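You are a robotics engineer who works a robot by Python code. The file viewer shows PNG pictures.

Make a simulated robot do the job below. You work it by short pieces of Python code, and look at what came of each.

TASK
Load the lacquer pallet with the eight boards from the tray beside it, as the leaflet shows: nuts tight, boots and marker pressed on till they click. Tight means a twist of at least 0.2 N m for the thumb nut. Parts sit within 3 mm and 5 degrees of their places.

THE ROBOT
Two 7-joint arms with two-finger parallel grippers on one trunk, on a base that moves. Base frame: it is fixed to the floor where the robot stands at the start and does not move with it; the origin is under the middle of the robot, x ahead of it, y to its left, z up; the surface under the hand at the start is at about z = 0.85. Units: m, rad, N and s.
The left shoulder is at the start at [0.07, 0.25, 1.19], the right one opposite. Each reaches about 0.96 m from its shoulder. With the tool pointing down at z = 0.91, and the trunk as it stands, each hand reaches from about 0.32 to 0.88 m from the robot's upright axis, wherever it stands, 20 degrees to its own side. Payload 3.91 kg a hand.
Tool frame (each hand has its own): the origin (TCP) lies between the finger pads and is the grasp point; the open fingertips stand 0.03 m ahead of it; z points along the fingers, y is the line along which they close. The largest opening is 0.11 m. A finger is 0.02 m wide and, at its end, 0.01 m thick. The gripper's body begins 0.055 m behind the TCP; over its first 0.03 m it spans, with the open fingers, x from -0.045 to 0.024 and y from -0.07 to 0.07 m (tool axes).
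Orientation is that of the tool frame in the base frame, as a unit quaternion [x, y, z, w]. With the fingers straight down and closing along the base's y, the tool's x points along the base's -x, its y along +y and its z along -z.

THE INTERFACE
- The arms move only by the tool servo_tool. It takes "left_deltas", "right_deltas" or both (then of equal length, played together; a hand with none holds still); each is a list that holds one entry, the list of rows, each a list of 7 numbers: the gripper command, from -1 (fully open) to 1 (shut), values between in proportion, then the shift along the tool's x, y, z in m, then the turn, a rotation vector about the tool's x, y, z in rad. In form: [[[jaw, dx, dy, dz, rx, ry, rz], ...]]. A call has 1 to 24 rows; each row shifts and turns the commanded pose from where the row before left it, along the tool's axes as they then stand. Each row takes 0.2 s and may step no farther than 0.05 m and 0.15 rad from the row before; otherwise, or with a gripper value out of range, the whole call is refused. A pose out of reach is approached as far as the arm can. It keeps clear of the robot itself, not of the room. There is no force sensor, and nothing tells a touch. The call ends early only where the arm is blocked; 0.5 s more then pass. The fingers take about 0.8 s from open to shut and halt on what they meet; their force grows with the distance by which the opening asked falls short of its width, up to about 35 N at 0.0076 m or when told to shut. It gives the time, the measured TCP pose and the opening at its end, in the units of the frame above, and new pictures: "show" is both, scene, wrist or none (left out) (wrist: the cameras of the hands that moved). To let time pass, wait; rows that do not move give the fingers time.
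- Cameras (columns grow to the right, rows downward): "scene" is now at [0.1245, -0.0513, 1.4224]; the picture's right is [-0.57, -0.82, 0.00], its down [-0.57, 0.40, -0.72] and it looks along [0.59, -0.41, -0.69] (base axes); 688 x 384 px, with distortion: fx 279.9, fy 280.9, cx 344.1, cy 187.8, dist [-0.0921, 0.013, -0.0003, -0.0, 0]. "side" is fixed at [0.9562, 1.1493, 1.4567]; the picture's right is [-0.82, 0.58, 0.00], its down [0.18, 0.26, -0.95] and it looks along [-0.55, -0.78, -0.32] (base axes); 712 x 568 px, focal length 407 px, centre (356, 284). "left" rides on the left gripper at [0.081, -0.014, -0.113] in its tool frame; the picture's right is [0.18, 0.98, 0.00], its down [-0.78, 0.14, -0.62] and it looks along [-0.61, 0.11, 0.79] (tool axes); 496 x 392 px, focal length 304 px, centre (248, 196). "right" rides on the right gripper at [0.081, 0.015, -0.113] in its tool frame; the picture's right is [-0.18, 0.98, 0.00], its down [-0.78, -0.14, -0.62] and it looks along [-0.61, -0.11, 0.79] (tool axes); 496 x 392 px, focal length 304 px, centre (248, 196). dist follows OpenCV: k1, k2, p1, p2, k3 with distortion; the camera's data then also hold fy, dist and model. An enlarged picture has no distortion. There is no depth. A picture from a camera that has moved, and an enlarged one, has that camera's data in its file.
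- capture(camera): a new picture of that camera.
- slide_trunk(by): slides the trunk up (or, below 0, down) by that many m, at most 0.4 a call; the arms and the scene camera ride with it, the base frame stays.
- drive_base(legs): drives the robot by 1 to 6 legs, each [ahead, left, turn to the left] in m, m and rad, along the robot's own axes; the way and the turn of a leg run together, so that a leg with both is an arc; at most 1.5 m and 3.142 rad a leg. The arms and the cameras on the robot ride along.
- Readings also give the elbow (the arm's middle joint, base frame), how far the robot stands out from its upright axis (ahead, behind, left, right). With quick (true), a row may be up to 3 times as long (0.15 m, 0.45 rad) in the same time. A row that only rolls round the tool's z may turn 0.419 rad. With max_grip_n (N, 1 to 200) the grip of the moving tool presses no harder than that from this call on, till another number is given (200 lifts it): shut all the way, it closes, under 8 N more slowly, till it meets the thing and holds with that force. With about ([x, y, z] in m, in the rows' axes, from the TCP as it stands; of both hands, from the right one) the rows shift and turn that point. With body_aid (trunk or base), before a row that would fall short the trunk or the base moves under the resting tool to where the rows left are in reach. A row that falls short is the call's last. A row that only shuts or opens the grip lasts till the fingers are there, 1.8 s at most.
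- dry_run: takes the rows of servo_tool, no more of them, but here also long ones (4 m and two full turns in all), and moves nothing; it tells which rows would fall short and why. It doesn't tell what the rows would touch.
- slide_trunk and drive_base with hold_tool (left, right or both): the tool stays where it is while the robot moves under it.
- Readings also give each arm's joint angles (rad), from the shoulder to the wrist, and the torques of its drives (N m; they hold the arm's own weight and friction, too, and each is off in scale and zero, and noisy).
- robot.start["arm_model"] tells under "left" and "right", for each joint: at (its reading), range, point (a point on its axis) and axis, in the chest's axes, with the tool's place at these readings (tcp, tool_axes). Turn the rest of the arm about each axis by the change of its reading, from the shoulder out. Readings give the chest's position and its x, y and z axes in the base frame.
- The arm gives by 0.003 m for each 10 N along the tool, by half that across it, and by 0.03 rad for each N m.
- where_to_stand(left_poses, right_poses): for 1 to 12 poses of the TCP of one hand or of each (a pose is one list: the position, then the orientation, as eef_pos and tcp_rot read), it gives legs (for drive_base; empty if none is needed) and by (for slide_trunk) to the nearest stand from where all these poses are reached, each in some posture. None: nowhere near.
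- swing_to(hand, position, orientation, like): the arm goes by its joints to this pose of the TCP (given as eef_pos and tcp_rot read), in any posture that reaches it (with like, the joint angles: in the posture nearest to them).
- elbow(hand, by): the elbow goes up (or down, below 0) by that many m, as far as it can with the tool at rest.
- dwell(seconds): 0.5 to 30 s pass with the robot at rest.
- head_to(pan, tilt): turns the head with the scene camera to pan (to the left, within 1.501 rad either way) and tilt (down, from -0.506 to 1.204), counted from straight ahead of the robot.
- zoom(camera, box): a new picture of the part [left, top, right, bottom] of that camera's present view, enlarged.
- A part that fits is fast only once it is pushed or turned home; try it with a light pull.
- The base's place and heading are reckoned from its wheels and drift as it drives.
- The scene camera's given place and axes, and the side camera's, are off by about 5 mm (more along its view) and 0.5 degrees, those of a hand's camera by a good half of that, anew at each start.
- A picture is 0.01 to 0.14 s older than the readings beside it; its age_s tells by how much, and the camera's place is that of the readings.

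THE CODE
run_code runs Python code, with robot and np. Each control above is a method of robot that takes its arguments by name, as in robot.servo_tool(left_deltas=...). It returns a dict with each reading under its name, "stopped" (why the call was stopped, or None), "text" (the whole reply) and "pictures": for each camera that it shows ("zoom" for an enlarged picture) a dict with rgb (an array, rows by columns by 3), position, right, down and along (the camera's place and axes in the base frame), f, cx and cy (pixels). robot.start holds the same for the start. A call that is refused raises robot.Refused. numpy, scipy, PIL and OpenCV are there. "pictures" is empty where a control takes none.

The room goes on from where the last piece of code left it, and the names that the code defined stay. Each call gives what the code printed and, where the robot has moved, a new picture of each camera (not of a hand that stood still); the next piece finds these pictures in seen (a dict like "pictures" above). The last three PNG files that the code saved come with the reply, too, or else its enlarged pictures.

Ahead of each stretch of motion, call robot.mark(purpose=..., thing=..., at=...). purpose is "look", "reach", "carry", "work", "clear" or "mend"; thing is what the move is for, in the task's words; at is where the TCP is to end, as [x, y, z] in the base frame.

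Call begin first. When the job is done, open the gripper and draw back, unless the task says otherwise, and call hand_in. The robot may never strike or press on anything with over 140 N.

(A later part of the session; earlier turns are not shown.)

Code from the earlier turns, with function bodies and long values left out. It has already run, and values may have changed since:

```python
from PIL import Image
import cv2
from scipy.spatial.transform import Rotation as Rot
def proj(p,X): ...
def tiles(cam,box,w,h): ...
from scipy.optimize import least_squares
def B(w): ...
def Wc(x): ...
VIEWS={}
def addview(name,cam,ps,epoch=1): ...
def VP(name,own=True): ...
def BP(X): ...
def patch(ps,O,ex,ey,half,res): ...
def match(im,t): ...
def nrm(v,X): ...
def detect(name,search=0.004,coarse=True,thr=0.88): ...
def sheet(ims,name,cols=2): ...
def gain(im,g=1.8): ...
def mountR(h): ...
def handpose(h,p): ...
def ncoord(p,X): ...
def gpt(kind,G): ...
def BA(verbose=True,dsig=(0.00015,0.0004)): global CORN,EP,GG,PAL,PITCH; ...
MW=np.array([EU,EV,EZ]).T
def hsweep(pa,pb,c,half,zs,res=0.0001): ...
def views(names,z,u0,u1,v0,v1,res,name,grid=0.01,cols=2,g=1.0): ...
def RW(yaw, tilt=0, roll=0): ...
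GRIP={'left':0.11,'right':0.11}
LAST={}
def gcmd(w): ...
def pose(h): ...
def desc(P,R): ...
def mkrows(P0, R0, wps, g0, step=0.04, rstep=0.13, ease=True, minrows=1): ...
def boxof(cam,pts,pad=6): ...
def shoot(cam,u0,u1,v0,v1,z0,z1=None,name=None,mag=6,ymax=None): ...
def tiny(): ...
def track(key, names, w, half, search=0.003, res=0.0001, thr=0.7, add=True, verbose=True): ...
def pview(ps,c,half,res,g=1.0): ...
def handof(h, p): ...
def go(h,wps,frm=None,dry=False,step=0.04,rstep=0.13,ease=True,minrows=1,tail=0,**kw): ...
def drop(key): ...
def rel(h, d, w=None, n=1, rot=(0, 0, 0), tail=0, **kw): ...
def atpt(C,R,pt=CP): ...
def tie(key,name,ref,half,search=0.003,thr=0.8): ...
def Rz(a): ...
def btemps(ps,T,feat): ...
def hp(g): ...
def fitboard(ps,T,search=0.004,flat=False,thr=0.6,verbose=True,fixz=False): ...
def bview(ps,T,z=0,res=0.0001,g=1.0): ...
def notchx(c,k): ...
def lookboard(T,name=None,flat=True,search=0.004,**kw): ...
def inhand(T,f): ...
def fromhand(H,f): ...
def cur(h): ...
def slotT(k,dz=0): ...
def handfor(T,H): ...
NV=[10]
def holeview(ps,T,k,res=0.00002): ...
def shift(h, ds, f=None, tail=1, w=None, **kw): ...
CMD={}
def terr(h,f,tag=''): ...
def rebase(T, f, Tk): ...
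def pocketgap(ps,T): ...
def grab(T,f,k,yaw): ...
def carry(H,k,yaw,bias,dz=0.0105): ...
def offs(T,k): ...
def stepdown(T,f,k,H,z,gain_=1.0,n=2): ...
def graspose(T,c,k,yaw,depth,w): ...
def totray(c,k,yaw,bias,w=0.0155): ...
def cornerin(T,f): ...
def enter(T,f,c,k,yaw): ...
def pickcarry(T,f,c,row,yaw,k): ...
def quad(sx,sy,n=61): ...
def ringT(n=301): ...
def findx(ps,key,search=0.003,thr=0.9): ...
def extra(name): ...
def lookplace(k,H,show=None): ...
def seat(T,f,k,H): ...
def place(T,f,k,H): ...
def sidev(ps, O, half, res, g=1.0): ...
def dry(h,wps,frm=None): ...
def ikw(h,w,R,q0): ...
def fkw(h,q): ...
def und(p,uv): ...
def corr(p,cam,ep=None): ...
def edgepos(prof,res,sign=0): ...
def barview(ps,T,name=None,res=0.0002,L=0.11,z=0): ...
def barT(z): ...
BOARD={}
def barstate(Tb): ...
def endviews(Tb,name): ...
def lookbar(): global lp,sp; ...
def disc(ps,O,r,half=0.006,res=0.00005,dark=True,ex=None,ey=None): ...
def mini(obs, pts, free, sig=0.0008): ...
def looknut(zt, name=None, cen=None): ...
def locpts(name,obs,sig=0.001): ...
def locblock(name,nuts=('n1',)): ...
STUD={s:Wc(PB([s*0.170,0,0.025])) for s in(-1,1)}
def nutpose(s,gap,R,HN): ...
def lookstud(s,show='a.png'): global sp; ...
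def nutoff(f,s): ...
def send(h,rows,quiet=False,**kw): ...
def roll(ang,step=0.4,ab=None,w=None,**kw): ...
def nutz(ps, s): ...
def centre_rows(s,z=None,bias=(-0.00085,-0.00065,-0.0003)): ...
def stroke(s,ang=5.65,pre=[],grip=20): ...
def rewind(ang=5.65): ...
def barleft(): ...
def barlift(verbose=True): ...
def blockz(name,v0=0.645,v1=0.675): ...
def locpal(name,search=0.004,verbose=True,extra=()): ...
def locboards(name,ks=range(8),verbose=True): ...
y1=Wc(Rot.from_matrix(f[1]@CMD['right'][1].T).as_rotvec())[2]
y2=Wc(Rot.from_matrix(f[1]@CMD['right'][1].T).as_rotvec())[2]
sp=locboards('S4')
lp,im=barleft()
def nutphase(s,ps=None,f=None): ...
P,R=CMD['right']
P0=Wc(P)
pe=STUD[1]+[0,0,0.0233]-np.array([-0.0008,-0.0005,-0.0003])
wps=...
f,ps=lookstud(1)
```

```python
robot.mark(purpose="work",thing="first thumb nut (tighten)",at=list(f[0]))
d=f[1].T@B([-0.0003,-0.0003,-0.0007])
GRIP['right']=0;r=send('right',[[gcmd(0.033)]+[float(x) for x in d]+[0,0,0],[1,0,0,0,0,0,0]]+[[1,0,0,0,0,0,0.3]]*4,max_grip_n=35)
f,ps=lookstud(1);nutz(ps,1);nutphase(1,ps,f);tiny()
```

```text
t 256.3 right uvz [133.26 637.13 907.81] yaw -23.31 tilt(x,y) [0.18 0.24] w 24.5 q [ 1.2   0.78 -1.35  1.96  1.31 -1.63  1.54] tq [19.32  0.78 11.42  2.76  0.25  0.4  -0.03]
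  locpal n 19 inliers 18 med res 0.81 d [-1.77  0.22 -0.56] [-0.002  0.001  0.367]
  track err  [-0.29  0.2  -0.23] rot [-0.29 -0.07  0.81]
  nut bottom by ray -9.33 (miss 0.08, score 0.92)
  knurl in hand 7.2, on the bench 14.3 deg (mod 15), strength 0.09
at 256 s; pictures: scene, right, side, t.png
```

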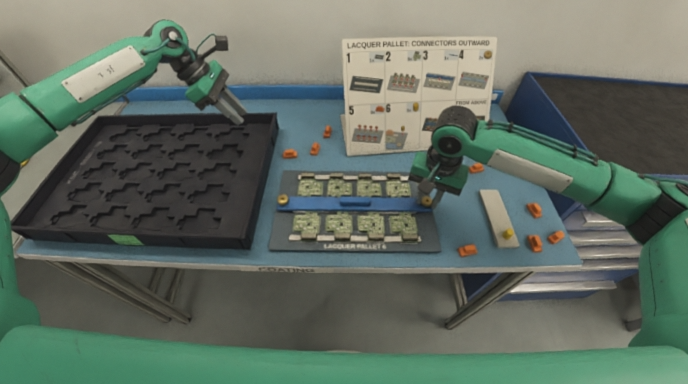

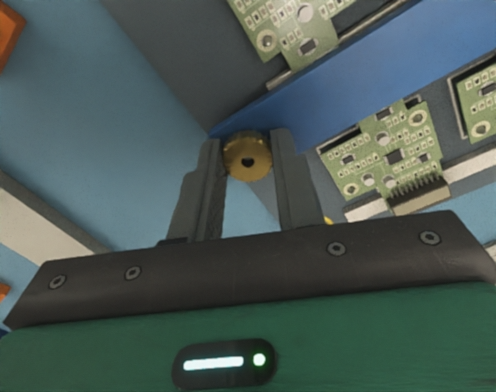

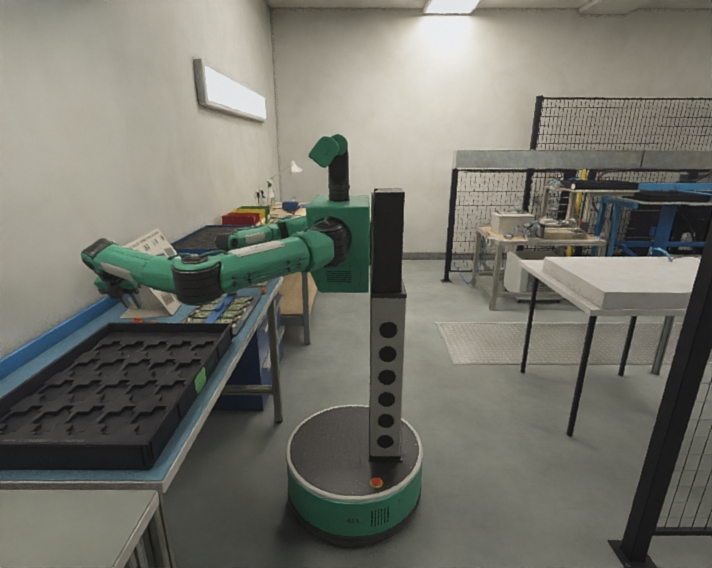

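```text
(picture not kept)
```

```python
ims=[]
for n,c,z in(('L28',(-0.152,0.831),0.861),('L28',(-0.152,0.831),0.873),('S1',(-0.152,0.831),0.873),('L2b',(-0.152,0.831),0.873),('L1',(-0.152,0.831),0.873),('R60',(0.415,0.63),0.861),('R1',(0.415,0.63),0.861),('S1',(0.415,0.63),0.861)):
    im=views([n],z,c[0]-0.028,c[0]+0.028,c[1]-0.035,c[1]+0.035,0.000125,None,cols=1,g=1.2);cv2.putText(im,n+' %.3f'%z,(150,40),0,0.6,(255,255,255));ims.append(im);print(n,Wc(VP(n)[0]['position'])*1000)
sheet(ims,'a.png',4)
```

```text
L28 [-152.3347  740.0195 1050.4666]
L28 [-152.3347  740.0195 1050.4666]
S1 [ -61.3566  250.7131 1417.8079]
L2b [-117.5551  565.5335 1158.4396]
L1 [  46.9799  606.7911 1214.308 ]
R60 [-271.6513  685.9755 1029.0029]
R1 [ 398.618   466.7125 1264.8446]
S1 [ -61.3566  250.7131 1417.8079]
at 256 s; pictures: a.png
```

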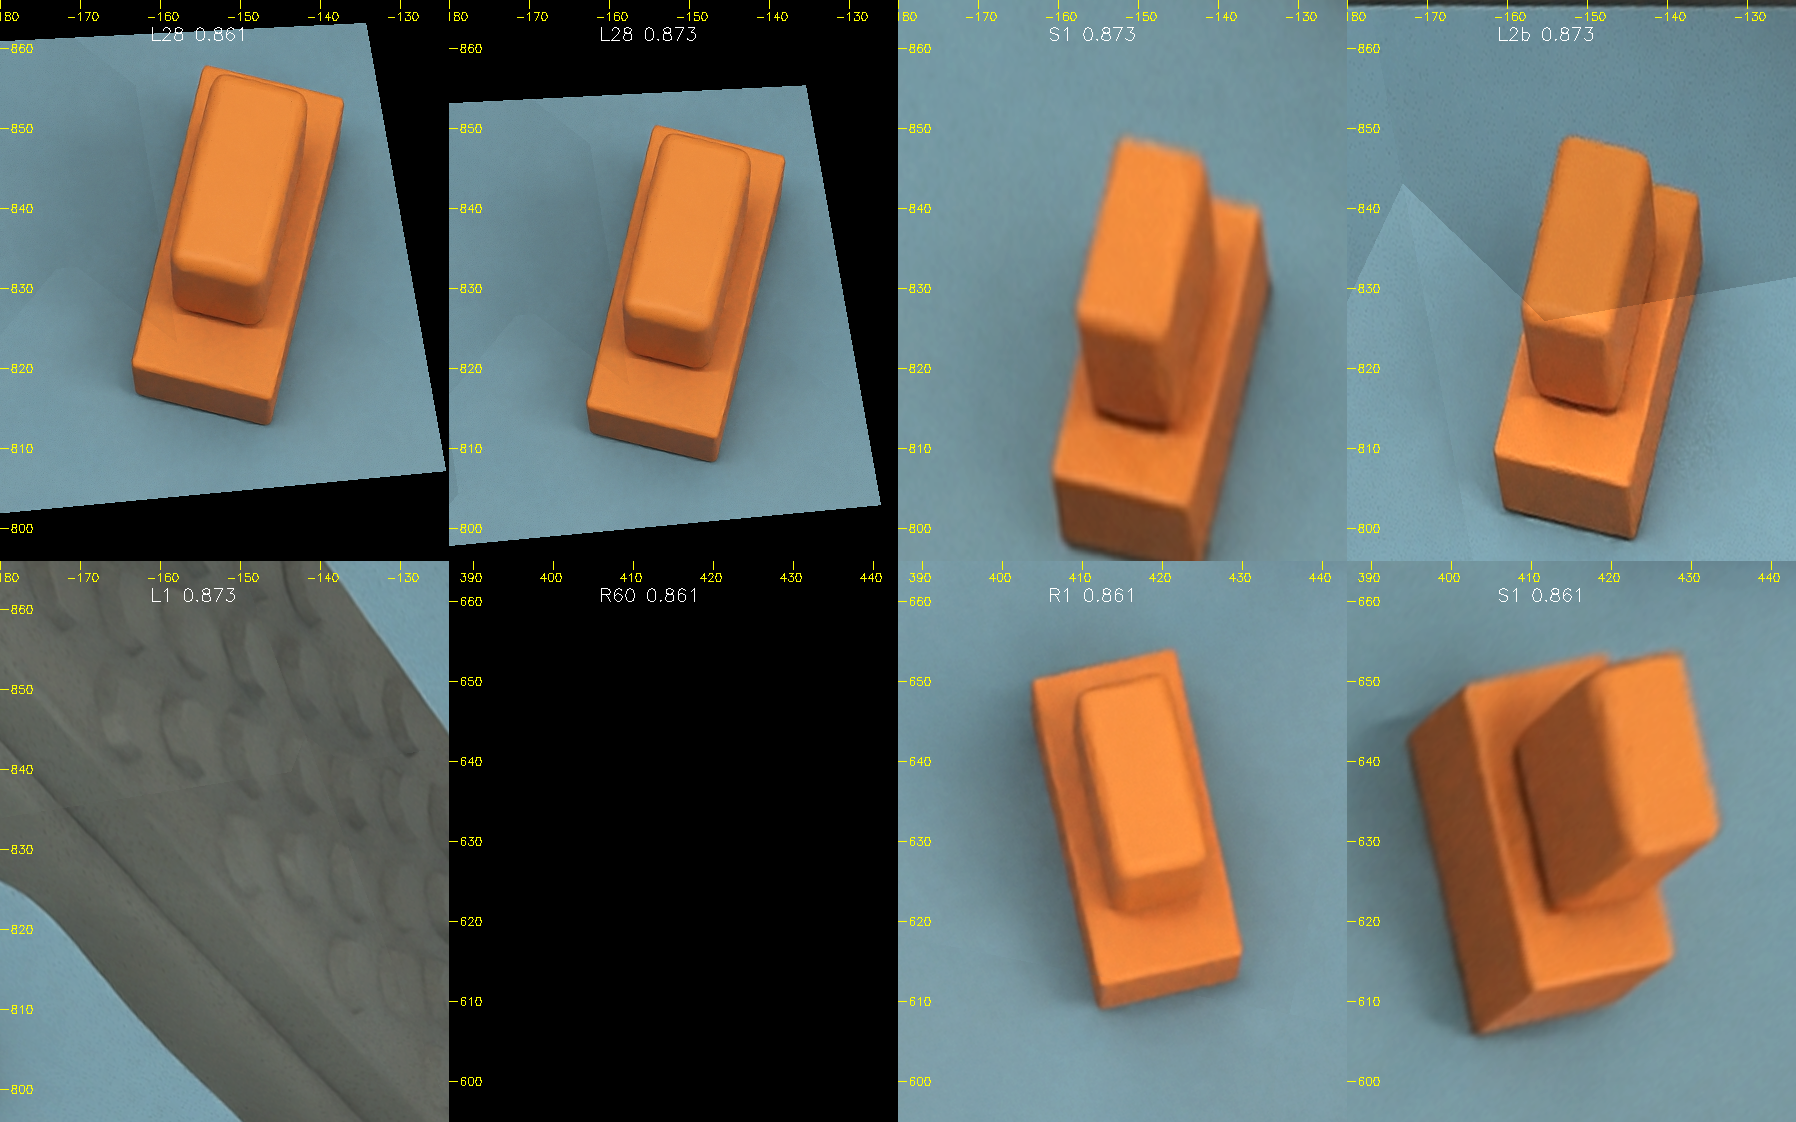

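```python
def samp(ps,X):
    sh=X.shape[:-1];X=X.reshape(-1,3);out=np.full((len(X),3),np.nan,np.float32);best=np.zeros(len(X))
    for p in ps:
        uv=proj(p,X).astype(np.float32);h,w=p['rgb'].shape[:2]
        m=np.minimum(np.minimum(uv[:,0],w-1-uv[:,0]),np.minimum(uv[:,1],h-1-uv[:,1]));k=(m>best)&((X-p['position'])@p['along']>0)
        if k.any():
            u=uv[k];res_=[cv2.remap(p['rgb'],u[i:i+30000,0][None],u[i:i+30000,1][None],cv2.INTER_LINEAR)[0] for i in range(0,len(u),30000)];out[k]=np.concatenate(res_);best[k]=m[k]
    return out.reshape(sh+(3,))
def rayhits(C,X,R,t,lo,hi,limit=None):
    c=(C-t)@R;d=(X-C)@R
    with np.errstate(divide='ignore',invalid='ignore'):
        a=(lo-c)/d;b=(hi-c)/d
    t0=np.minimum(a,b).max(-1);t1=np.maximum(a,b).min(-1);return (t0<t1)&(t1>0)&((t0<limit) if limit else True)
BD=np.array([0.0385,0.018,0.010,0.024,0.0115,0.012]);BR=(0.0004,0.0014)
def bootboxes(D): return [(np.array([-D[0]/2,-D[1]/2,0]),np.array([D[0]/2,D[1]/2,D[2]]),BR[0]),(np.array([-D[3]/2,-D[4]/2,D[2]-0.003]),np.array([D[3]/2,D[4]/2,D[2]+D[5]]),BR[1])]
def bootedges(ps,T,D,search,hand=None):
    C=ps[0]['position'];R,t=T;c=(C-t)@R;bx=bootboxes(D);out=[]
    for bi,(lo,hi,r) in enumerate(bx):
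        for ax in range(3):
            o=[i for i in range(3) if i!=ax]
            for s0 in(0,1):
                for s1 in(0,1):
                    vis=[(c[i]>hi[i]) if s else (c[i]<lo[i]) for i,s in zip(o,(s0,s1))]
                    if vis[0]==vis[1]: continue
                    L=hi[ax]-lo[ax];n=max(2,int((L-2*r-0.002)/0.001))
                    for fr in np.linspace((r+0.001)/L,1-(r+0.001)/L,n):
                        q=np.zeros(3);q[ax]=fr;q[o[0]]=s0;q[o[1]]=s1;out.append((bi,ax,q))
    P=[];N=[];keep=[]
    for bi,ax,q in out:
        lo,hi,r=bx[bi];x=corept(bx[bi],ax,q);X=t+R@x;n=np.cross(R[:,ax],X-C);n/=np.linalg.norm(n)
        if n@(R@(x-(lo+hi)/2))<0: n=-n
        P.append(X+r*n);N.append(n)
    P=np.array(P);N=np.array(N);ok=np.ones(len(P),bool);bi=np.array([o[0] for o in out])
    for j,(lo,hi,r) in enumerate(bx): ok&=~((bi!=j)&rayhits(C,P,R,t,lo-0.0008,hi+0.0008))
    if hand is not None:
        (Ph,Rh),w=hand
        for s in(-1,1):
            y=sorted([s*(w/2-0.0006),s*(w/2+0.018)]);ok&=~rayhits(C,P,Rh,Ph,np.array([-0.0112,y[0],-0.06]),np.array([0.0112,y[1],0.031]))
        ok&=~rayhits(C,P,Rh,Ph,np.array([-0.046,-0.072,-0.1]),np.array([0.026,0.072,-0.053]))
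    ts=np.arange(-search-0.0006,search+0.00061,0.00005);col=samp(ps,P[:,None]+ts[None,:,None]*N[:,None]);og=(col[...,0]-col[...,2])/(col[...,0]+col[...,2]+10);res_=[]
    for i in np.where(ok)[0]:
        pr=og[i]
        if np.isnan(pr).any(): continue
        pr=cv2.GaussianBlur(pr[None],(0,0),1.2)[0];g=-np.gradient(pr);j=g[10:-10].argmax()+10
        a,b=pr[max(0,j-12):j-5].mean(),pr[j+6:j+13].mean()
        if a<0.28 or a-b<0.15: continue
        seg=pr[j-7:j+8];off=ts[j-7]-0.000025+np.clip((seg-b)/(a-b),0,1).sum()*0.00005
        Y=P[i]+off*N[i];e=R[:,out[i][1]];m=np.cross(e,Y-C);m/=np.linalg.norm(m);m*=np.sign(m@N[i]);res_.append((out[i],m,m@C,np.linalg.norm(Y-C)))
    return res_
def corept(b,ax,q):
    lo,hi,r=b;x=lo+r+q*(hi-lo-2*r);x[ax]=lo[ax]+q[ax]*(hi[ax]-lo[ax]);return x
def edgeres(E,T,D):
    bx=bootboxes(D);return np.array([(m@(T[1]+T[0]@corept(bx[o[0]],o[1],o[2]))+bx[o[0]][2]-c)/(0.0004*dist+0.00003) for o,m,c,dist in E])
def bootT(u,v,a,z): return MW@Rz(a),B([u,v,z])
BOOTS={'A':[-0.223,0.813,7],'B':[-0.150,0.836,77],'C':[-0.119,0.913,87],'D':[0.303,0.772,15],'E':[0.416,0.636,103],'F':[0.381,0.543,90],'G':[0.442,0.556,27],'H':[0.213,0.526,11]}
BV={'A':['S1','S0','L1','L2b'],'B':['S1','S0','L0','L2b','L28'],'C':['S1','S0','L1','L2b'],'D':['S1','S0','R0','R1','R2'],'E':['S1','S0','R1'],'F':['S1','S0','R1'],'G':['S1','R1'],'H':['S1','S0']}
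ZT=0.8505;vs=['L2b','R2']
for se in(0.005,0.003,0.0015,0.0008):
    E={(b,n):bootedges(VP(n),bootT(*BOOTS[b],ZT),BD,se) for b in BOOTS for n in BV[b]};bs=list(BOOTS);d0={n:VIEWS[n]['d'].copy() for n in vs}
    def fr(x,rep=False):
        D=x[:6]/1000;out=[]
        for (b,n),e in E.items():
            if not e: continue
            p=x[7+3*bs.index(b):10+3*bs.index(b)];T=bootT(p[0]/1000,p[1]/1000,p[2],x[6]/1000)
            if n in vs: T=(T[0],T[1]-x[31+3*vs.index(n):34+3*vs.index(n)]/1000)
            out.append(edgeres(e,T,D))
            if rep: print(b,n,len(e),'med %.2f'%np.median(np.abs(out[-1])),end=' | ')
        return np.r_[np.concatenate(out),(x[:6]-[38.5,18,10,24,11.5,12])/(0.1 if se>0.002 else 2),(x[6]-850.5)/1,x[31:]/1.0]
    x0=np.r_[BD*1000,ZT*1000,np.concatenate([[BOOTS[b][0]*1000,BOOTS[b][1]*1000,BOOTS[b][2]] for b in bs]),np.zeros(6)]
    s=least_squares(fr,x0,loss='soft_l1',max_nfev=25);x=s.x;BD=x[:6]/1000;ZT=x[6]/1000
    for i,b in enumerate(bs): BOOTS[b]=[x[7+3*i]/1000,x[8+3*i]/1000,x[9+3*i]]
    for i,n in enumerate(vs): VIEWS[n]['d'][:3]+=x[31+3*i:34+3*i]/1000
fr(x,True);print('\n',BD*1000,ZT,{b:np.round(v,4).tolist() for b,v in BOOTS.items()});tiny()
```

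```text
A S1 114 med 0.25 | A S0 104 med 0.30 | A L1 102 med 0.20 | A L2b 80 med 0.24 | B S1 101 med 0.36 | B S0 89 med 0.43 | B L0 110 med 0.23 | B L2b 85 med 0.25 | B L28 101 med 0.36 | C S1 63 med 0.57 | C S0 56 med 0.46 | C L1 94 med 0.29 | D S1 101 med 0.26 | D S0 96 med 0.23 | D R0 104 med 0.24 | D R1 112 med 0.31 | D R2 105 med 0.20 | E S1 109 med 0.22 | E S0 102 med 0.25 | E R1 114 med 0.22 | F S1 104 med 0.21 | F S0 101 med 0.47 | F R1 114 med 0.44 | G S1 109 med 0.28 | G R1 114 med 0.34 | H S1 97 med 0.28 | H S0 99 med 0.41 | 
 [39.4483 18.4899  9.224  23.5521 11.5259 12.9927] 0.8495248979279353 {'A': [-0.2205, 0.8154, 7.8907], 'B': [-0.1503, 0.8385, 76.4833], 'C': [-0.1178, 0.9137, 82.4219], 'D': [0.3025, 0.7722, 14.9761], 'E': [0.417, 0.6341, 102.6594], 'F': [0.3798, 0.5413, 90.8346], 'G': [0.4415, 0.5565, 25.3982], 'H': [0.2124, 0.5251, 11.7264]}
at 256 s; pictures: t.png
```

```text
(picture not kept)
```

```python
def fitboot(ps,T,hand=None,mode='table',searches=(0.003,0.0012,0.0006),zsig=0.0012,verbose=True,tiltsig=0.02):
    R0,t0=T;x=np.zeros(6)
    def mk(x): return Rot.from_rotvec(x[3:]).as_matrix()@R0,t0+x[:3]
    for se in searches:
        E=bootedges(ps,mk(x),BD,se,hand)
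        if len(E)<12: print('  boot fit failed',len(E));return None
        ts=0.0003 if mode=='table' else tiltsig
        s=least_squares(lambda x:np.r_[edgeres(E,mk(x),BD),x[2]/zsig*3,x[3:5]/ts*3],x,loss='soft_l1',x_scale=1e-3);x=s.x
    T=mk(x)
    if verbose: print('  boot n',len(E),'med %.2f'%np.median(np.abs(s.fun[:-3])),(Wc(T[1])*1000).round(2),Rot.from_matrix(MW.T@T[0]).as_euler('ZYX',degrees=True).round(2))
    return T
def bootpic(ps,T,z=None,name=None,res=0.0001):
    z=BD[2] if z is None else z;O=T[1]+T[0]@[0,0,z];im=gain(patch(ps,O,T[0][:,0],T[0][:,1],(0.04,0.022),res),1.1);C=ps[0]['position']
    for lo,hi,r in bootboxes(BD):
        for a in(lo[0],hi[0]):
            for b in(lo[1],hi[1]):
                for c in(lo[2],hi[2]):
                    X=T[1]+T[0]@[a,b,c];Y=C+(X-C)*((O-C)@T[0][:,2])/((X-C)@T[0][:,2]);y=T[0].T@(Y-O)/res
                    cv2.circle(im,(int(round(400+y[0])),int(round(220-y[1]))),2,(0,0,255),-1)
    if name: Image.fromarray(im).save(name)
    return im
def lookboot(h,T,mode='table',**kw):
    w=Wc(T[1]);ps=shoot(h,w[0]-0.024,w[0]+0.024,w[1]-0.024,w[1]+0.024,w[2],w[2]+0.022);f=handof(h,ps[0])
    T=fitboot(ps,T,(f,LAST[h][h+'_grip_width']),mode,**kw)
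    if T is not None:
        H=inhand(T,f);print('  boot in tool',(H[1]*1000).round(2),Rot.from_matrix(H[0]).as_euler('ZYX',degrees=True).round(2))
    return T,f,ps
W_BOOT=0.022;ZG=0.0397;BI={'right':np.array([-0.0004,0.0003,0.0]),'left':np.array([0.0,0.002,0.0012])}
def toboot(h,b,yaw,lift=0.02,w=W_BOOT,tilt=0):
    P,R=CMD[h];P0=Wc(P);u,v,a=BOOTS[b];Re=RW(yaw,tilt);pe=np.array([u,v,ZT+ZG+0.004])-BI[h];y0=float(desc(P,R).split('yaw')[1].split()[0]);y0+=360*np.round((yaw-y0)/360)
    robot.mark(purpose="reach",thing="next boot",at=list(B(pe-[0,0,0.004])))
    top=max(P0[2]+lift+0.012,0.945);dirn=(pe-P0)*[1,1,0];L=np.linalg.norm(dirn);dirn/=L
    wps=[(P0+[0,0,lift],R,max(w,GRIP[h])),(np.r_[(P0+dirn*min(0.03,L*0.3))[:2],top],RW(y0+(yaw-y0)*0.2),w),(np.r_[(pe-dirn*min(0.03,L*0.3))[:2],top-0.005],RW(y0+(yaw-y0)*0.92,tilt),w),(pe+[0,0,0.018],Re,w),(pe+[0,0,0.006],Re,w),(pe,Re,w)]
    rows=mkrows(P,R,wps,GRIP[h]);d=robot.dry_run(**{h+'_deltas':[rows[:24]]})['text']
    if 'every row' not in d: print(d);return
    go(h,wps,frm=(P,R),tail=1)
    T,f,ps=lookboot(h,bootT(u,v,a,ZT));bootpic(ps,T,name='a.png');return T,f
robot.mark(purpose="clear",thing="first thumb nut",at=list(CMD['right'][0]+[0,0,0.02]))
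rel('right',[0,0,0],w=0.034,quiet=True);nutphase(1)
T,f=toboot('right','H',BOOTS['H'][2]+90)
```

```text
locpal n 20 inliers 19 med res 0.87 d [-1.03 -0.09 -1.37] [-0.006  0.001  0.076]
  track err  [-0.81  0.13  0.22] rot [-0.34 -0.09 -0.01]
  knurl in hand -7.0, on the bench 14.3 deg (mod 15), strength 0.09
t 261.2 right uvz [213.19 523.66 893.36] yaw 101.84 tilt(x,y) [-0.12  0.01] w 21.6 q [ 1.17  1.13 -1.46  2.29  1.27 -1.49 -0.63] tq [13.52  3.19  8.91  3.48  0.05  0.   -0.34]
  boot n 93 med 0.14 [212.37 524.11 850.71] [11.41 -0.   -0.  ]
  boot in tool [-0.71 -0.71 42.65] [   0.43   -0.01 -179.88]
at 261 s; pictures: scene, right, side, a.png
```

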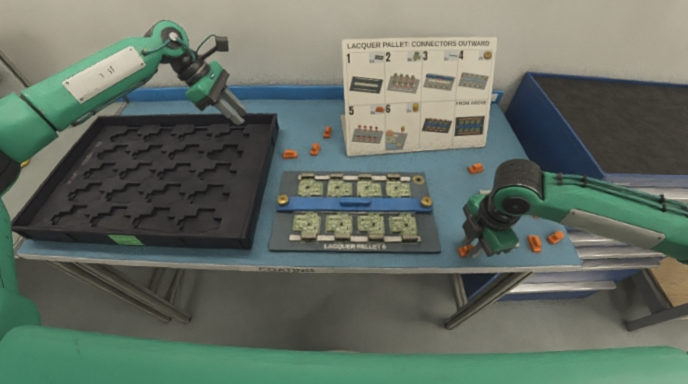

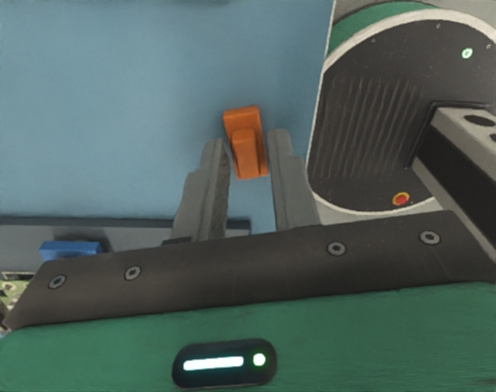

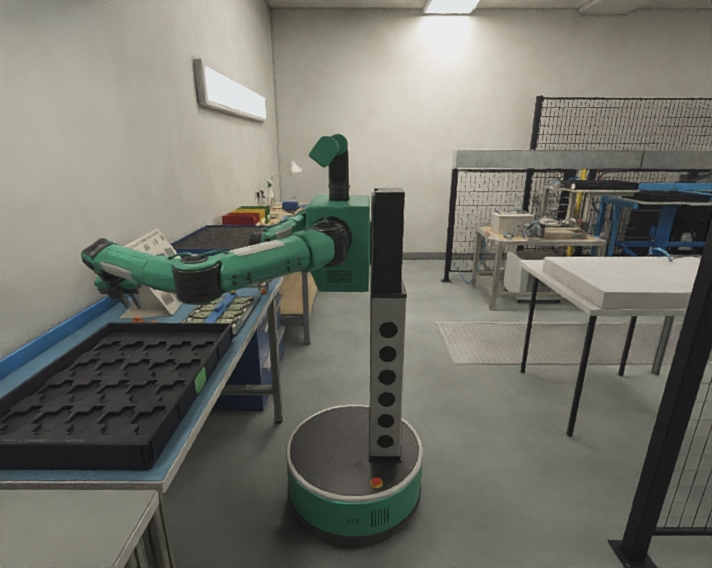

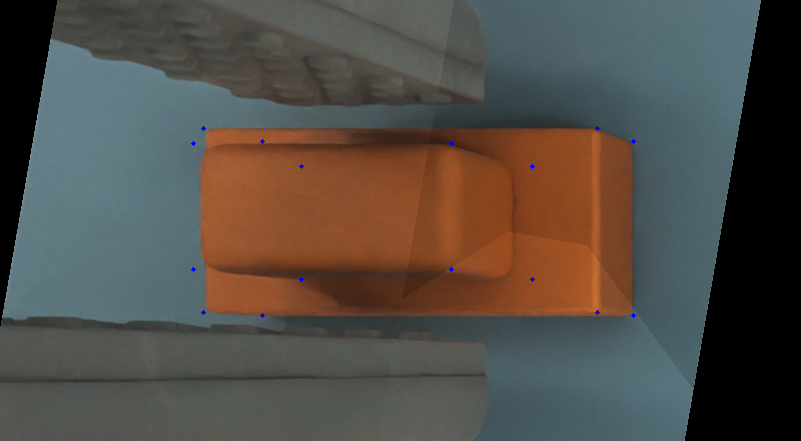

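```python
CONN=np.array([-0.0089,0.08835,0.009])
def bootseat(k,gap,R0=None):
    # boot pose with its bottom 'gap' above the connector's top
    Tb=BOARD[k];R=Tb[0]
    if R0 is not None and (R[:,0]@R0[:,0])<0: R=R@Rz(180)
    return R,Tb[1]+Tb[0]@(CONN+[0,0,gap])
def grabboot(h,T,f):
    H=inhand(T,f);d=H[1]-[0,0,0.0399];d[2]=max(d[2],0)
    GRIP[h]=0;send(h,[[gcmd(W_BOOT if h=='right' or not ENDGRIP else 0.033)]+[float(x) for x in d*[0.8,0.8,1]]+[0,0,0],[1,0,0,0,0,0,0]],max_grip_n=35)
    T,f,ps=lookboot(h,T);return inhand(T,f)
ENDGRIP=False
def lookconn(h,k,H,refit=True,show='a.png'):
    NV[0]+=1;n='V%d'%NV[0];addview(n,h,tiles(h,[20,0,476,240],90,71))
    row=[0,1,2,3] if k<4 else [4,5,6,7];ks=[j for j in range(8) if abs((j%4 if j<4 else j%4)-k%4)<=1]
    ps=locboards(n,ks);f=handof(h,ps[0]);terr(h,f);T=fromhand(H,f)
    if refit:
        T2=fitboot(ps,T,(f,LAST[h][h+'_grip_width']),'free',searches=(0.001,0.0006),zsig=0.0005,verbose=False,tiltsig=0.005)
        if T2 is not None: print('  in-hand change',((inhand(T2,f)[1]-H[1])*1000).round(2),np.degrees(Rot.from_matrix(T2[0]@T[0].T).as_rotvec()@MW).round(2));T=T2
    S=bootseat(k,0,T[0]);d=Wc(T[1]-S[1]);a=np.degrees(Wc(Rot.from_matrix(T[0]@S[0].T).as_rotvec()));print('  boot bottom vs connector top',(d*1000).round(2),'rot',a.round(2))
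    if show: bootpic(ps,T,name=show)
    return T,f,ps,d,a
def carryboot(h,H,k,yaw,via=None):
    P,R=CMD[h];P0=Wc(P);S=bootseat(k,0.003,RW(yaw)@H[0]);pe,Re=handfor(S,H);pe=pe-BI[h];y0=float(desc(P,R).split('yaw')[1].split()[0]);y0+=360*np.round((yaw-y0)/360)
    robot.mark(purpose="carry",thing="boot onto its connector",at=list(B(pe-[0,0,0.01])))
    top=0.948;dirn=(pe-P0)*[1,1,0];L=np.linalg.norm(dirn);dirn/=L
    wps=[(P0+[0,0,0.025],R,0)]+([(np.r_[(P0+dirn*min(0.03,L*0.3))[:2],top],RW(y0+(yaw-y0)*0.2),0)] if via is None else via)+[(np.r_[(pe-dirn*min(0.03,L*0.3))[:2],top],RW(y0+(yaw-y0)*0.92),0),(pe+[0,0,0.015],Re,0),(pe+[0,0,0.005],Re,0),(pe,Re,0)]
    rows=mkrows(P,R,wps,0);d=robot.dry_run(**{h+'_deltas':[rows[:24]]})['text']
    if 'every row' not in d: print(d);return
    go(h,wps,frm=(P,R),tail=1);return lookconn(h,k,H)
H=grabboot('right',T,f);k=7
T,f,ps,d,a=carryboot('right',H,k,90)
shoot('scene',-0.25,0.17,0.51,0.77,0.86,0.91,name='S4');sp=locboards('S4')
Image.fromarray(np.vstack([bootpic(ps,T),bootpic(sp,T)])).save('a.png')
```

```text
t 261.9 right uvz [213.56 523.37 889.91] yaw 101.90 tilt(x,y) [-0.14  0.18] w 10.8 q [ 1.16  1.12 -1.46  2.29  1.26 -1.49 -0.63] tq [12.25  4.14  8.66  2.64  0.06  0.12 -0.43]
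  boot n 39 med 0.15 [213.64 523.25 850.41] [12.09 -0.   -0.  ]
  boot in tool [-0.07  0.04 39.51] [  -0.19   -0.18 -179.86]
t 263.7 right uvz [ 82.88 546.19 918.08] yaw 89.87 tilt(x,y) [-0.37  0.37] w 10.8 q [ 1.25  0.74 -1.46  2.21  1.32 -1.63 -0.13] tq [18.27  0.49  9.91  3.2   0.06  0.16 -0.44]
  locpal n 27 inliers 24 med res 0.52 d [-1.86  1.33 -0.76] [-0.02   0.014  0.032]
  track err  [-0.71 -0.79 -1.7 ] rot [-0.22 -0.23  0.06]
  in-hand change [ 0.04  0.06 -0.01] [-0.01 -0.    0.01]
  boot bottom vs connector top [-0.12 -1.3   1.31] rot [-0.24 -0.23  0.07]
  locpal n 86 inliers 86 med res 0.37 d [ 0.23  0.64 -0.28] [-0.009 -0.022  0.041]
at 264 s; pictures: scene, right, side, a.png
```

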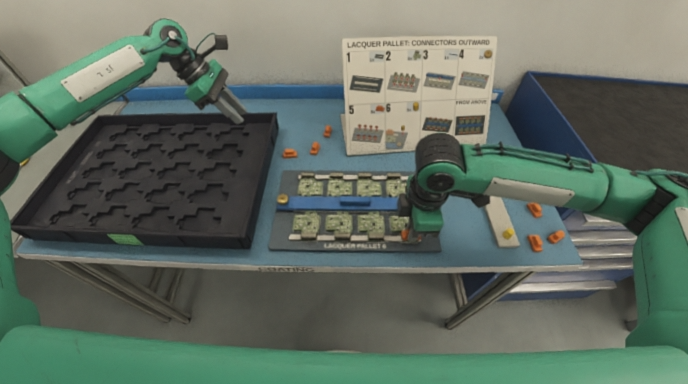

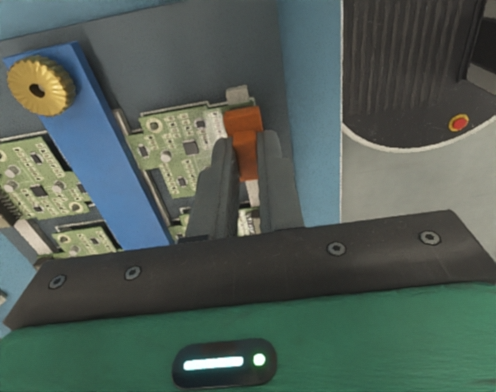

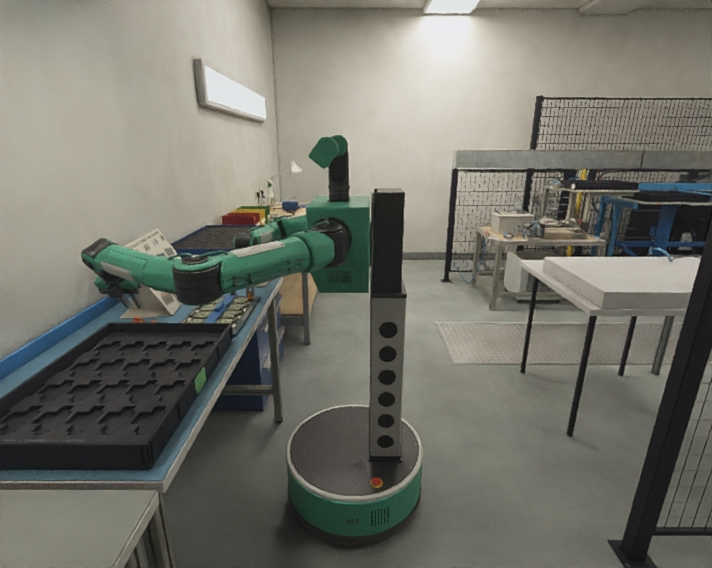

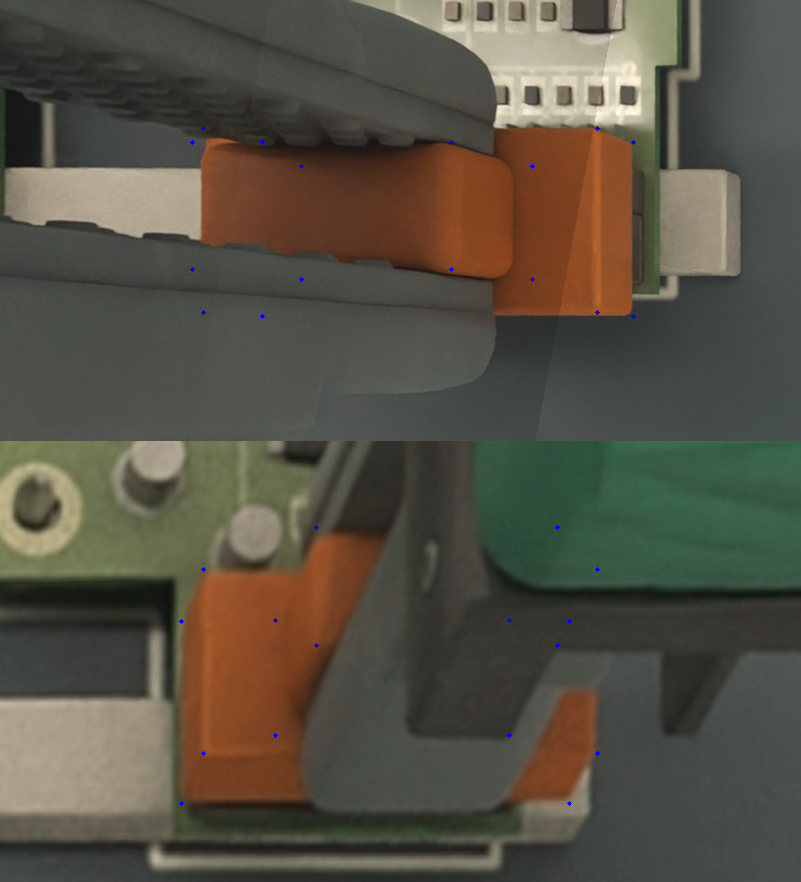

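```python
import inspect
T,f,ps,d,a=lookconn('right',7,H)
print(H[1]*1000, BD, CONN)
p=robot.capture(camera='right')['pictures']['right'];Image.fromarray(p['rgb']).resize((992,784),Image.LANCZOS).save('b.png')
```

```text
locpal n 27 inliers 24 med res 0.60 d [-1.85  1.33 -0.74] [-0.019  0.016  0.033]
  track err  [-0.7  -0.79 -1.68] rot [-0.22 -0.22  0.06]
  in-hand change [ 0.04  0.05 -0.01] [-0.01 -0.   -0.02]
  boot bottom vs connector top [-0.11 -1.3   1.33] rot [-0.24 -0.23  0.04]
[-0.0651  0.0354 39.5091] [0.0394 0.0185 0.0092 0.0236 0.0115 0.013 ] [-0.0089  0.0883  0.009 ]
at 264 s; pictures: a.png, b.png
```

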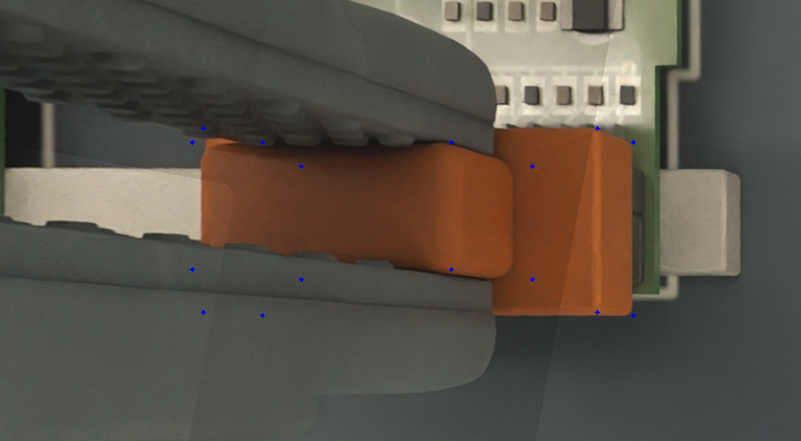

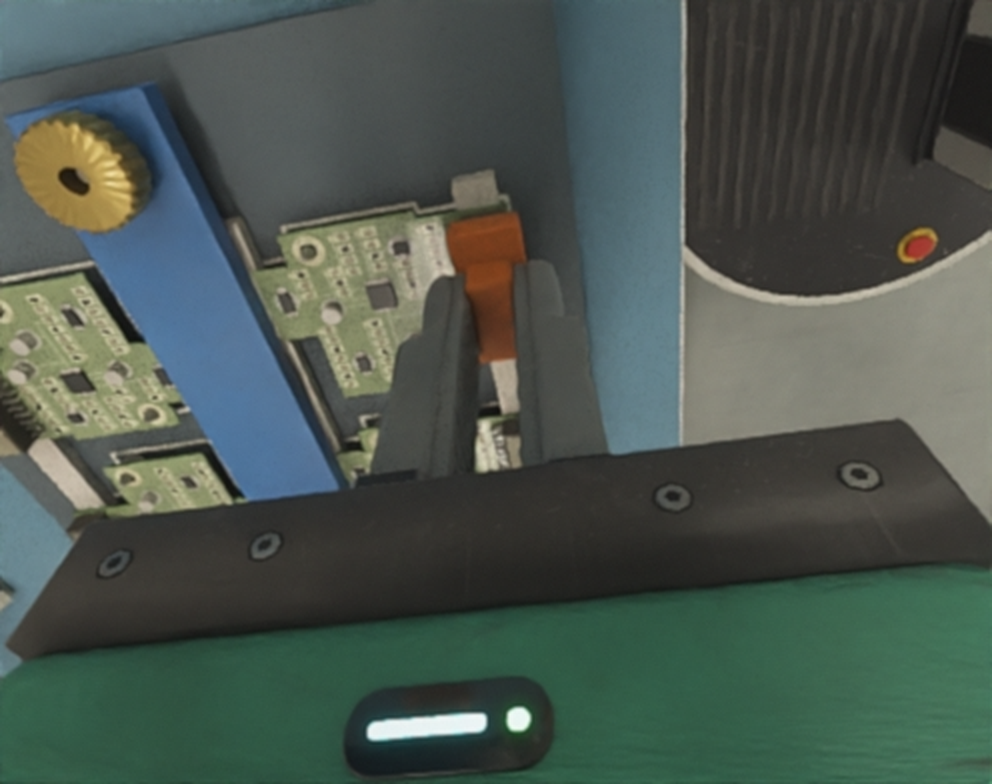

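```python
robot.mark(purpose="carry",thing="boot onto its connector",at=list(B([0.081,0.549,0.907])))
r=shift('right',[[0.0001,0.0011,-0.0002]],f=CMD['right'],tail=1)
T,f,ps,d,a=lookconn('right',7,H)
```

```text
t 264.2 right uvz [ 82.52 547.08 919.1 ] yaw 89.96 tilt(x,y) [-0.48  0.27] w 10.8 q [ 1.25  0.74 -1.46  2.21  1.32 -1.63 -0.14] tq [18.33  0.9  10.08  2.49  0.14  0.13 -0.42]
  locpal n 28 inliers 24 med res 0.88 d [-0.98  1.21 -1.13] [-0.026 -0.007  0.025]
  track err  [-0.31 -1.07 -0.84] rot [-0.31 -0.12  0.15]
  in-hand change [0.03 0.04 0.01] [-0.01 -0.   -0.07]
  boot bottom vs connector top [ 0.31 -0.53  1.95] rot [-0.32 -0.12  0.07]
at 264 s; pictures: scene, side, a.png
```

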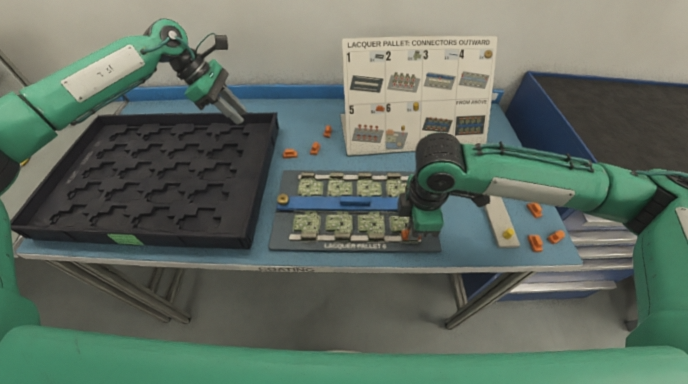

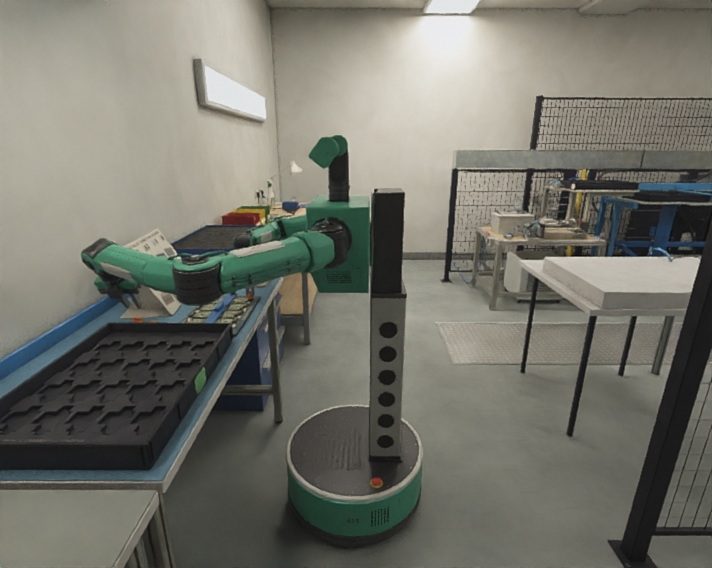

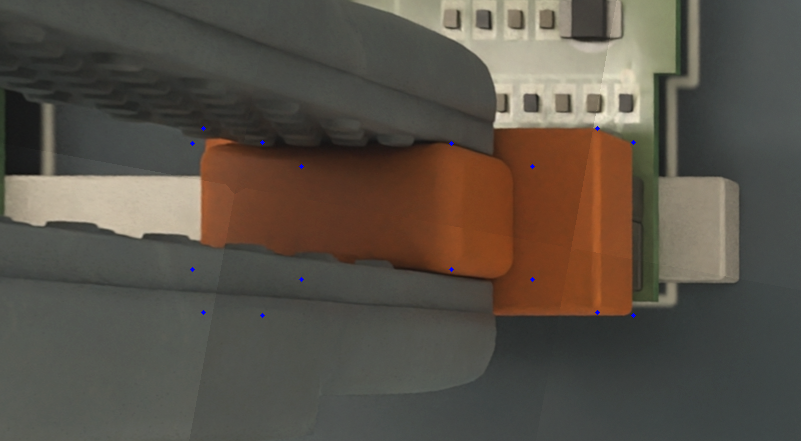

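```python
robot.mark(purpose="work",thing="press boot onto its connector",at=list(B([0.081,0.549,0.908])))
r=shift('right',[[-0.0002,0.0004,-0.002],[0,0,-0.002],[0,0,-0.002]],f=CMD['right'],tail=1)
T,f,ps,d,a=lookconn('right',7,H)
```

```text
t 265.2 right uvz [ 82.62 547.35 914.16] yaw 89.90 tilt(x,y) [-0.57  0.5 ] w 10.8 q [ 1.25  0.73 -1.46  2.2   1.32 -1.63 -0.14] tq [17.41  0.47 10.04  1.73 -0.21  0.5  -0.41]
  locpal n 25 inliers 21 med res 0.67 d [-1.75  1.56 -0.82] [-0.044  0.017  0.029]
  track err  [-0.73 -0.87  0.49] rot [-0.41 -0.37  0.09]
  in-hand change [ 0.04  0.06 -0.03] [-0.02 -0.01 -0.04]
  boot bottom vs connector top [-0.13 -0.01 -2.67] rot [-0.43 -0.37  0.05]
at 265 s; pictures: scene, right, side, a.png
```

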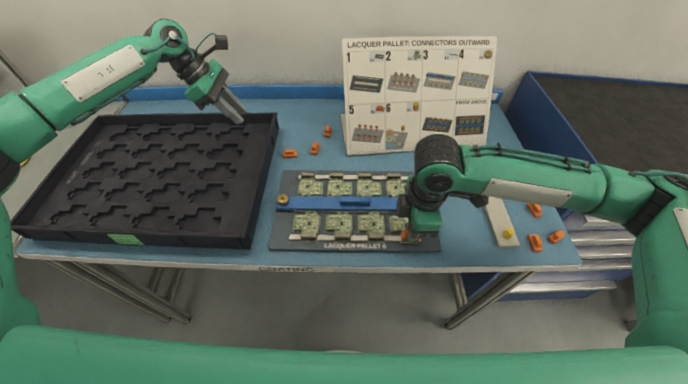

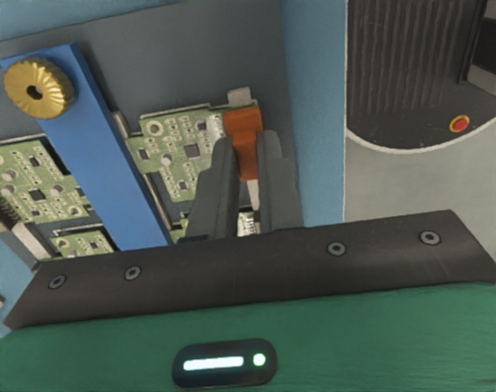

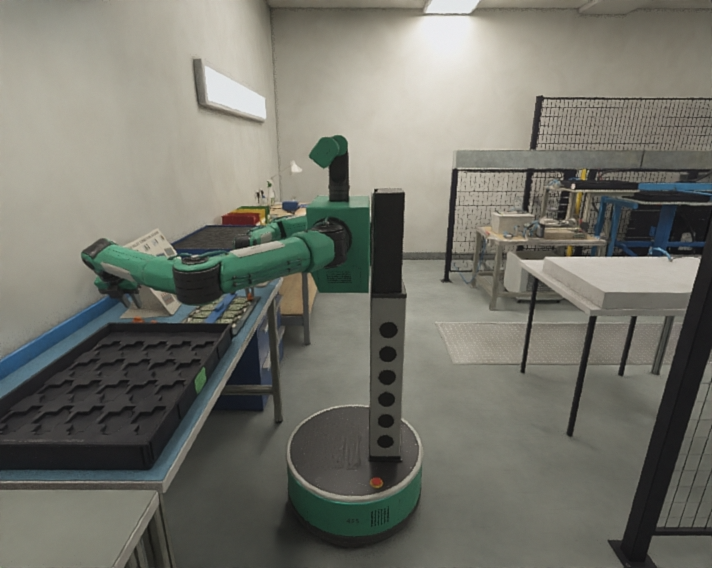

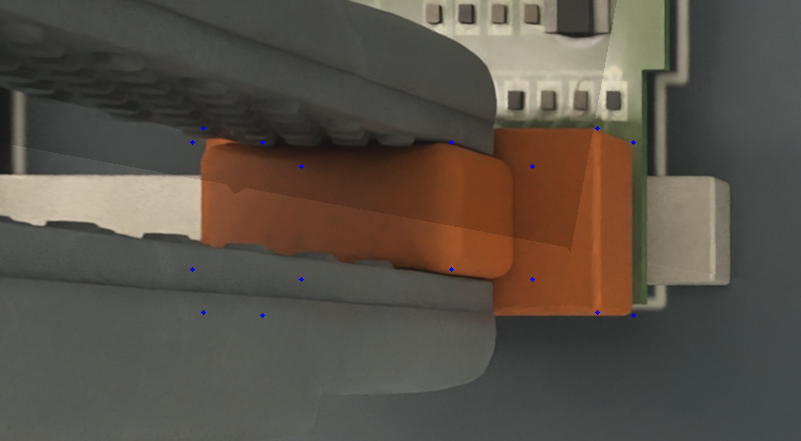

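```python
r=shift('right',[[0,0,-0.002],[0,0,-0.002]],f=CMD['right'],tail=1)
T,f,ps,d,a=lookconn('right',7,H)
```

```text
t 265.9 right uvz [ 81.16 547.42 910.68] yaw 89.90 tilt(x,y) [-0.42  0.36] w 10.8 q [ 1.24  0.73 -1.47  2.2   1.3  -1.62 -0.14] tq [16.18 -0.31  8.39  2.03 -0.19  0.73 -0.37]
  locpal n 25 inliers 21 med res 0.93 d [-0.89  0.55 -0.24] [-0.414  0.038  0.015]
  track err  [-0.69 -1.41  1.21] rot [-0.07 -0.55  0.07]
  in-hand change [ 0.05  0.03 -0.04] [-0.02 -0.01 -0.11]
  boot bottom vs connector top [ 0.04 -0.29 -5.95] rot [-0.09 -0.56 -0.04]
at 266 s; pictures: scene, side, a.png
```

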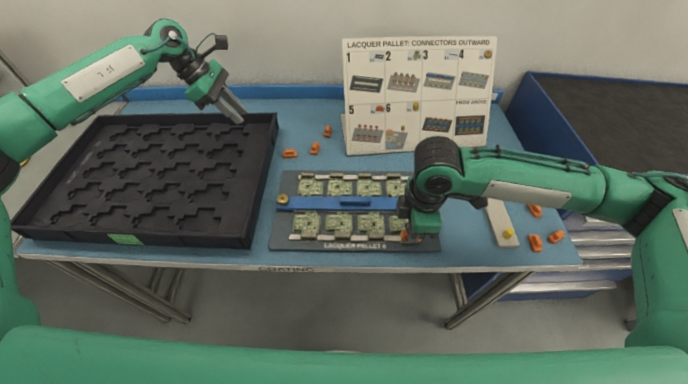

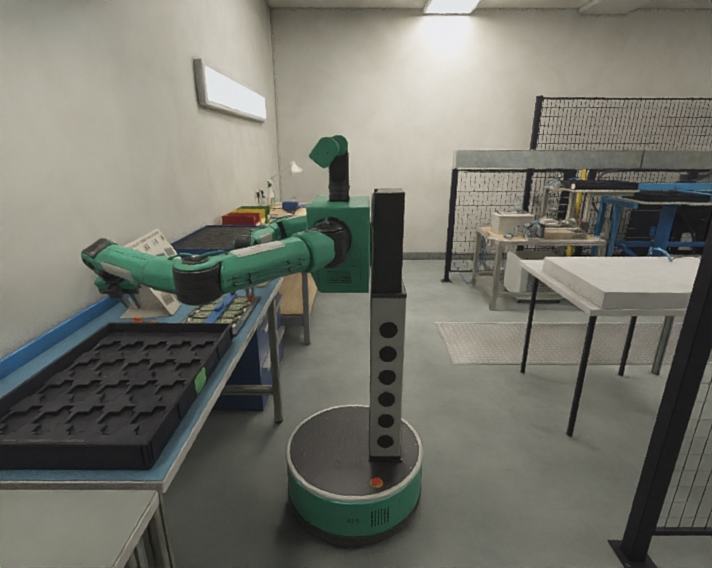

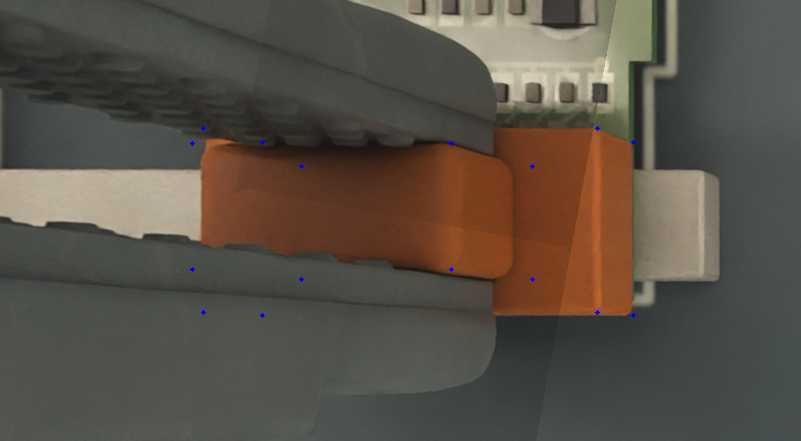

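```python
r=shift('right',[[0,0,-0.0015],[0,0,-0.0015]],f=CMD['right'],tail=1)
T,f,ps,d,a=lookconn('right',7,H)
```

```text
t 266.6 right uvz [ 81.07 547.46 910.7 ] yaw 89.90 tilt(x,y) [-0.37  0.36] w 10.8 q [ 1.25  0.74 -1.48  2.2   1.3  -1.61 -0.14] tq [13.85 -0.22  6.28  1.61 -0.14  0.79 -0.32]
  locpal n 25 inliers 21 med res 0.90 d [-0.83  0.5  -0.33] [-0.412  0.043  0.019]
  track err  [-0.72 -1.43  4.13] rot [-0.03 -0.55  0.07]
  in-hand change [ 0.04  0.02 -0.03] [-0.02 -0.01 -0.16]
  boot bottom vs connector top [-0.01 -0.27 -6.03] rot [-0.05 -0.55 -0.09]
at 267 s; pictures: scene, side, a.png
```

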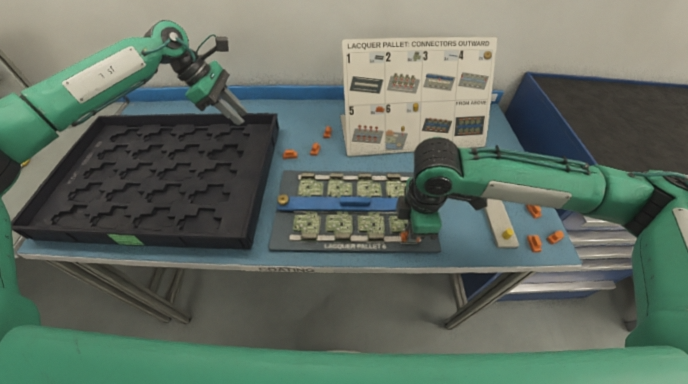

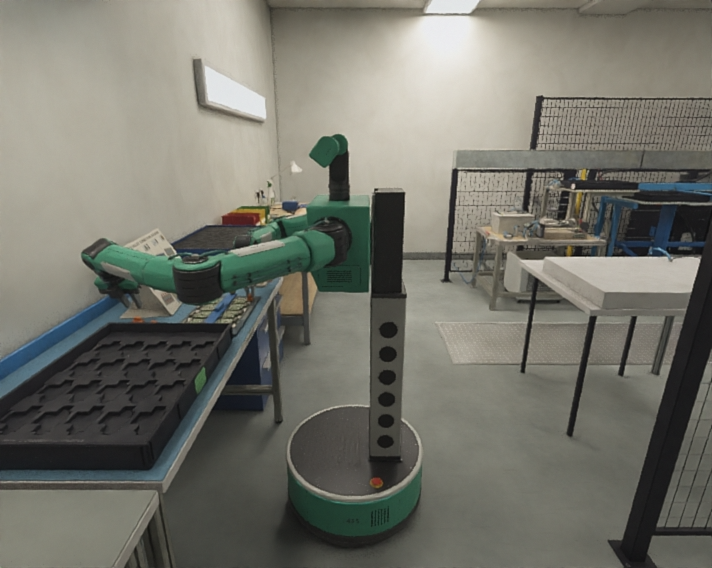

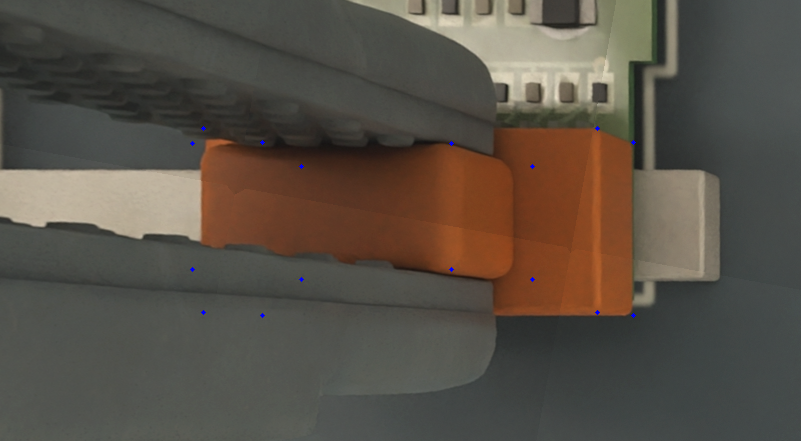

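```python
r=shift('right',[[0,0,-0.0015],[0,0,-0.0015]],f=CMD['right'],tail=1)
T,f,ps,d,a=lookconn('right',7,H)
```

```text
t 267.3 right uvz [ 81.08 547.45 910.69] yaw 89.89 tilt(x,y) [-0.39  0.36] w 10.8 q [ 1.24  0.74 -1.48  2.19  1.3  -1.61 -0.14] tq [11.92 -0.86  4.33 -0.2  -0.47  0.87 -0.37]
  locpal n 25 inliers 21 med res 0.74 d [-0.92  0.49 -0.26] [-0.444  0.046  0.033]
  track err  [-0.75 -1.44  7.16] rot [-0.03 -0.58  0.08]
  in-hand change [ 0.05  0.03 -0.04] [-0.02 -0.01 -0.17]
  boot bottom vs connector top [-0.   -0.29 -5.99] rot [-0.05 -0.59 -0.09]
at 267 s; pictures: scene, side, a.png
```

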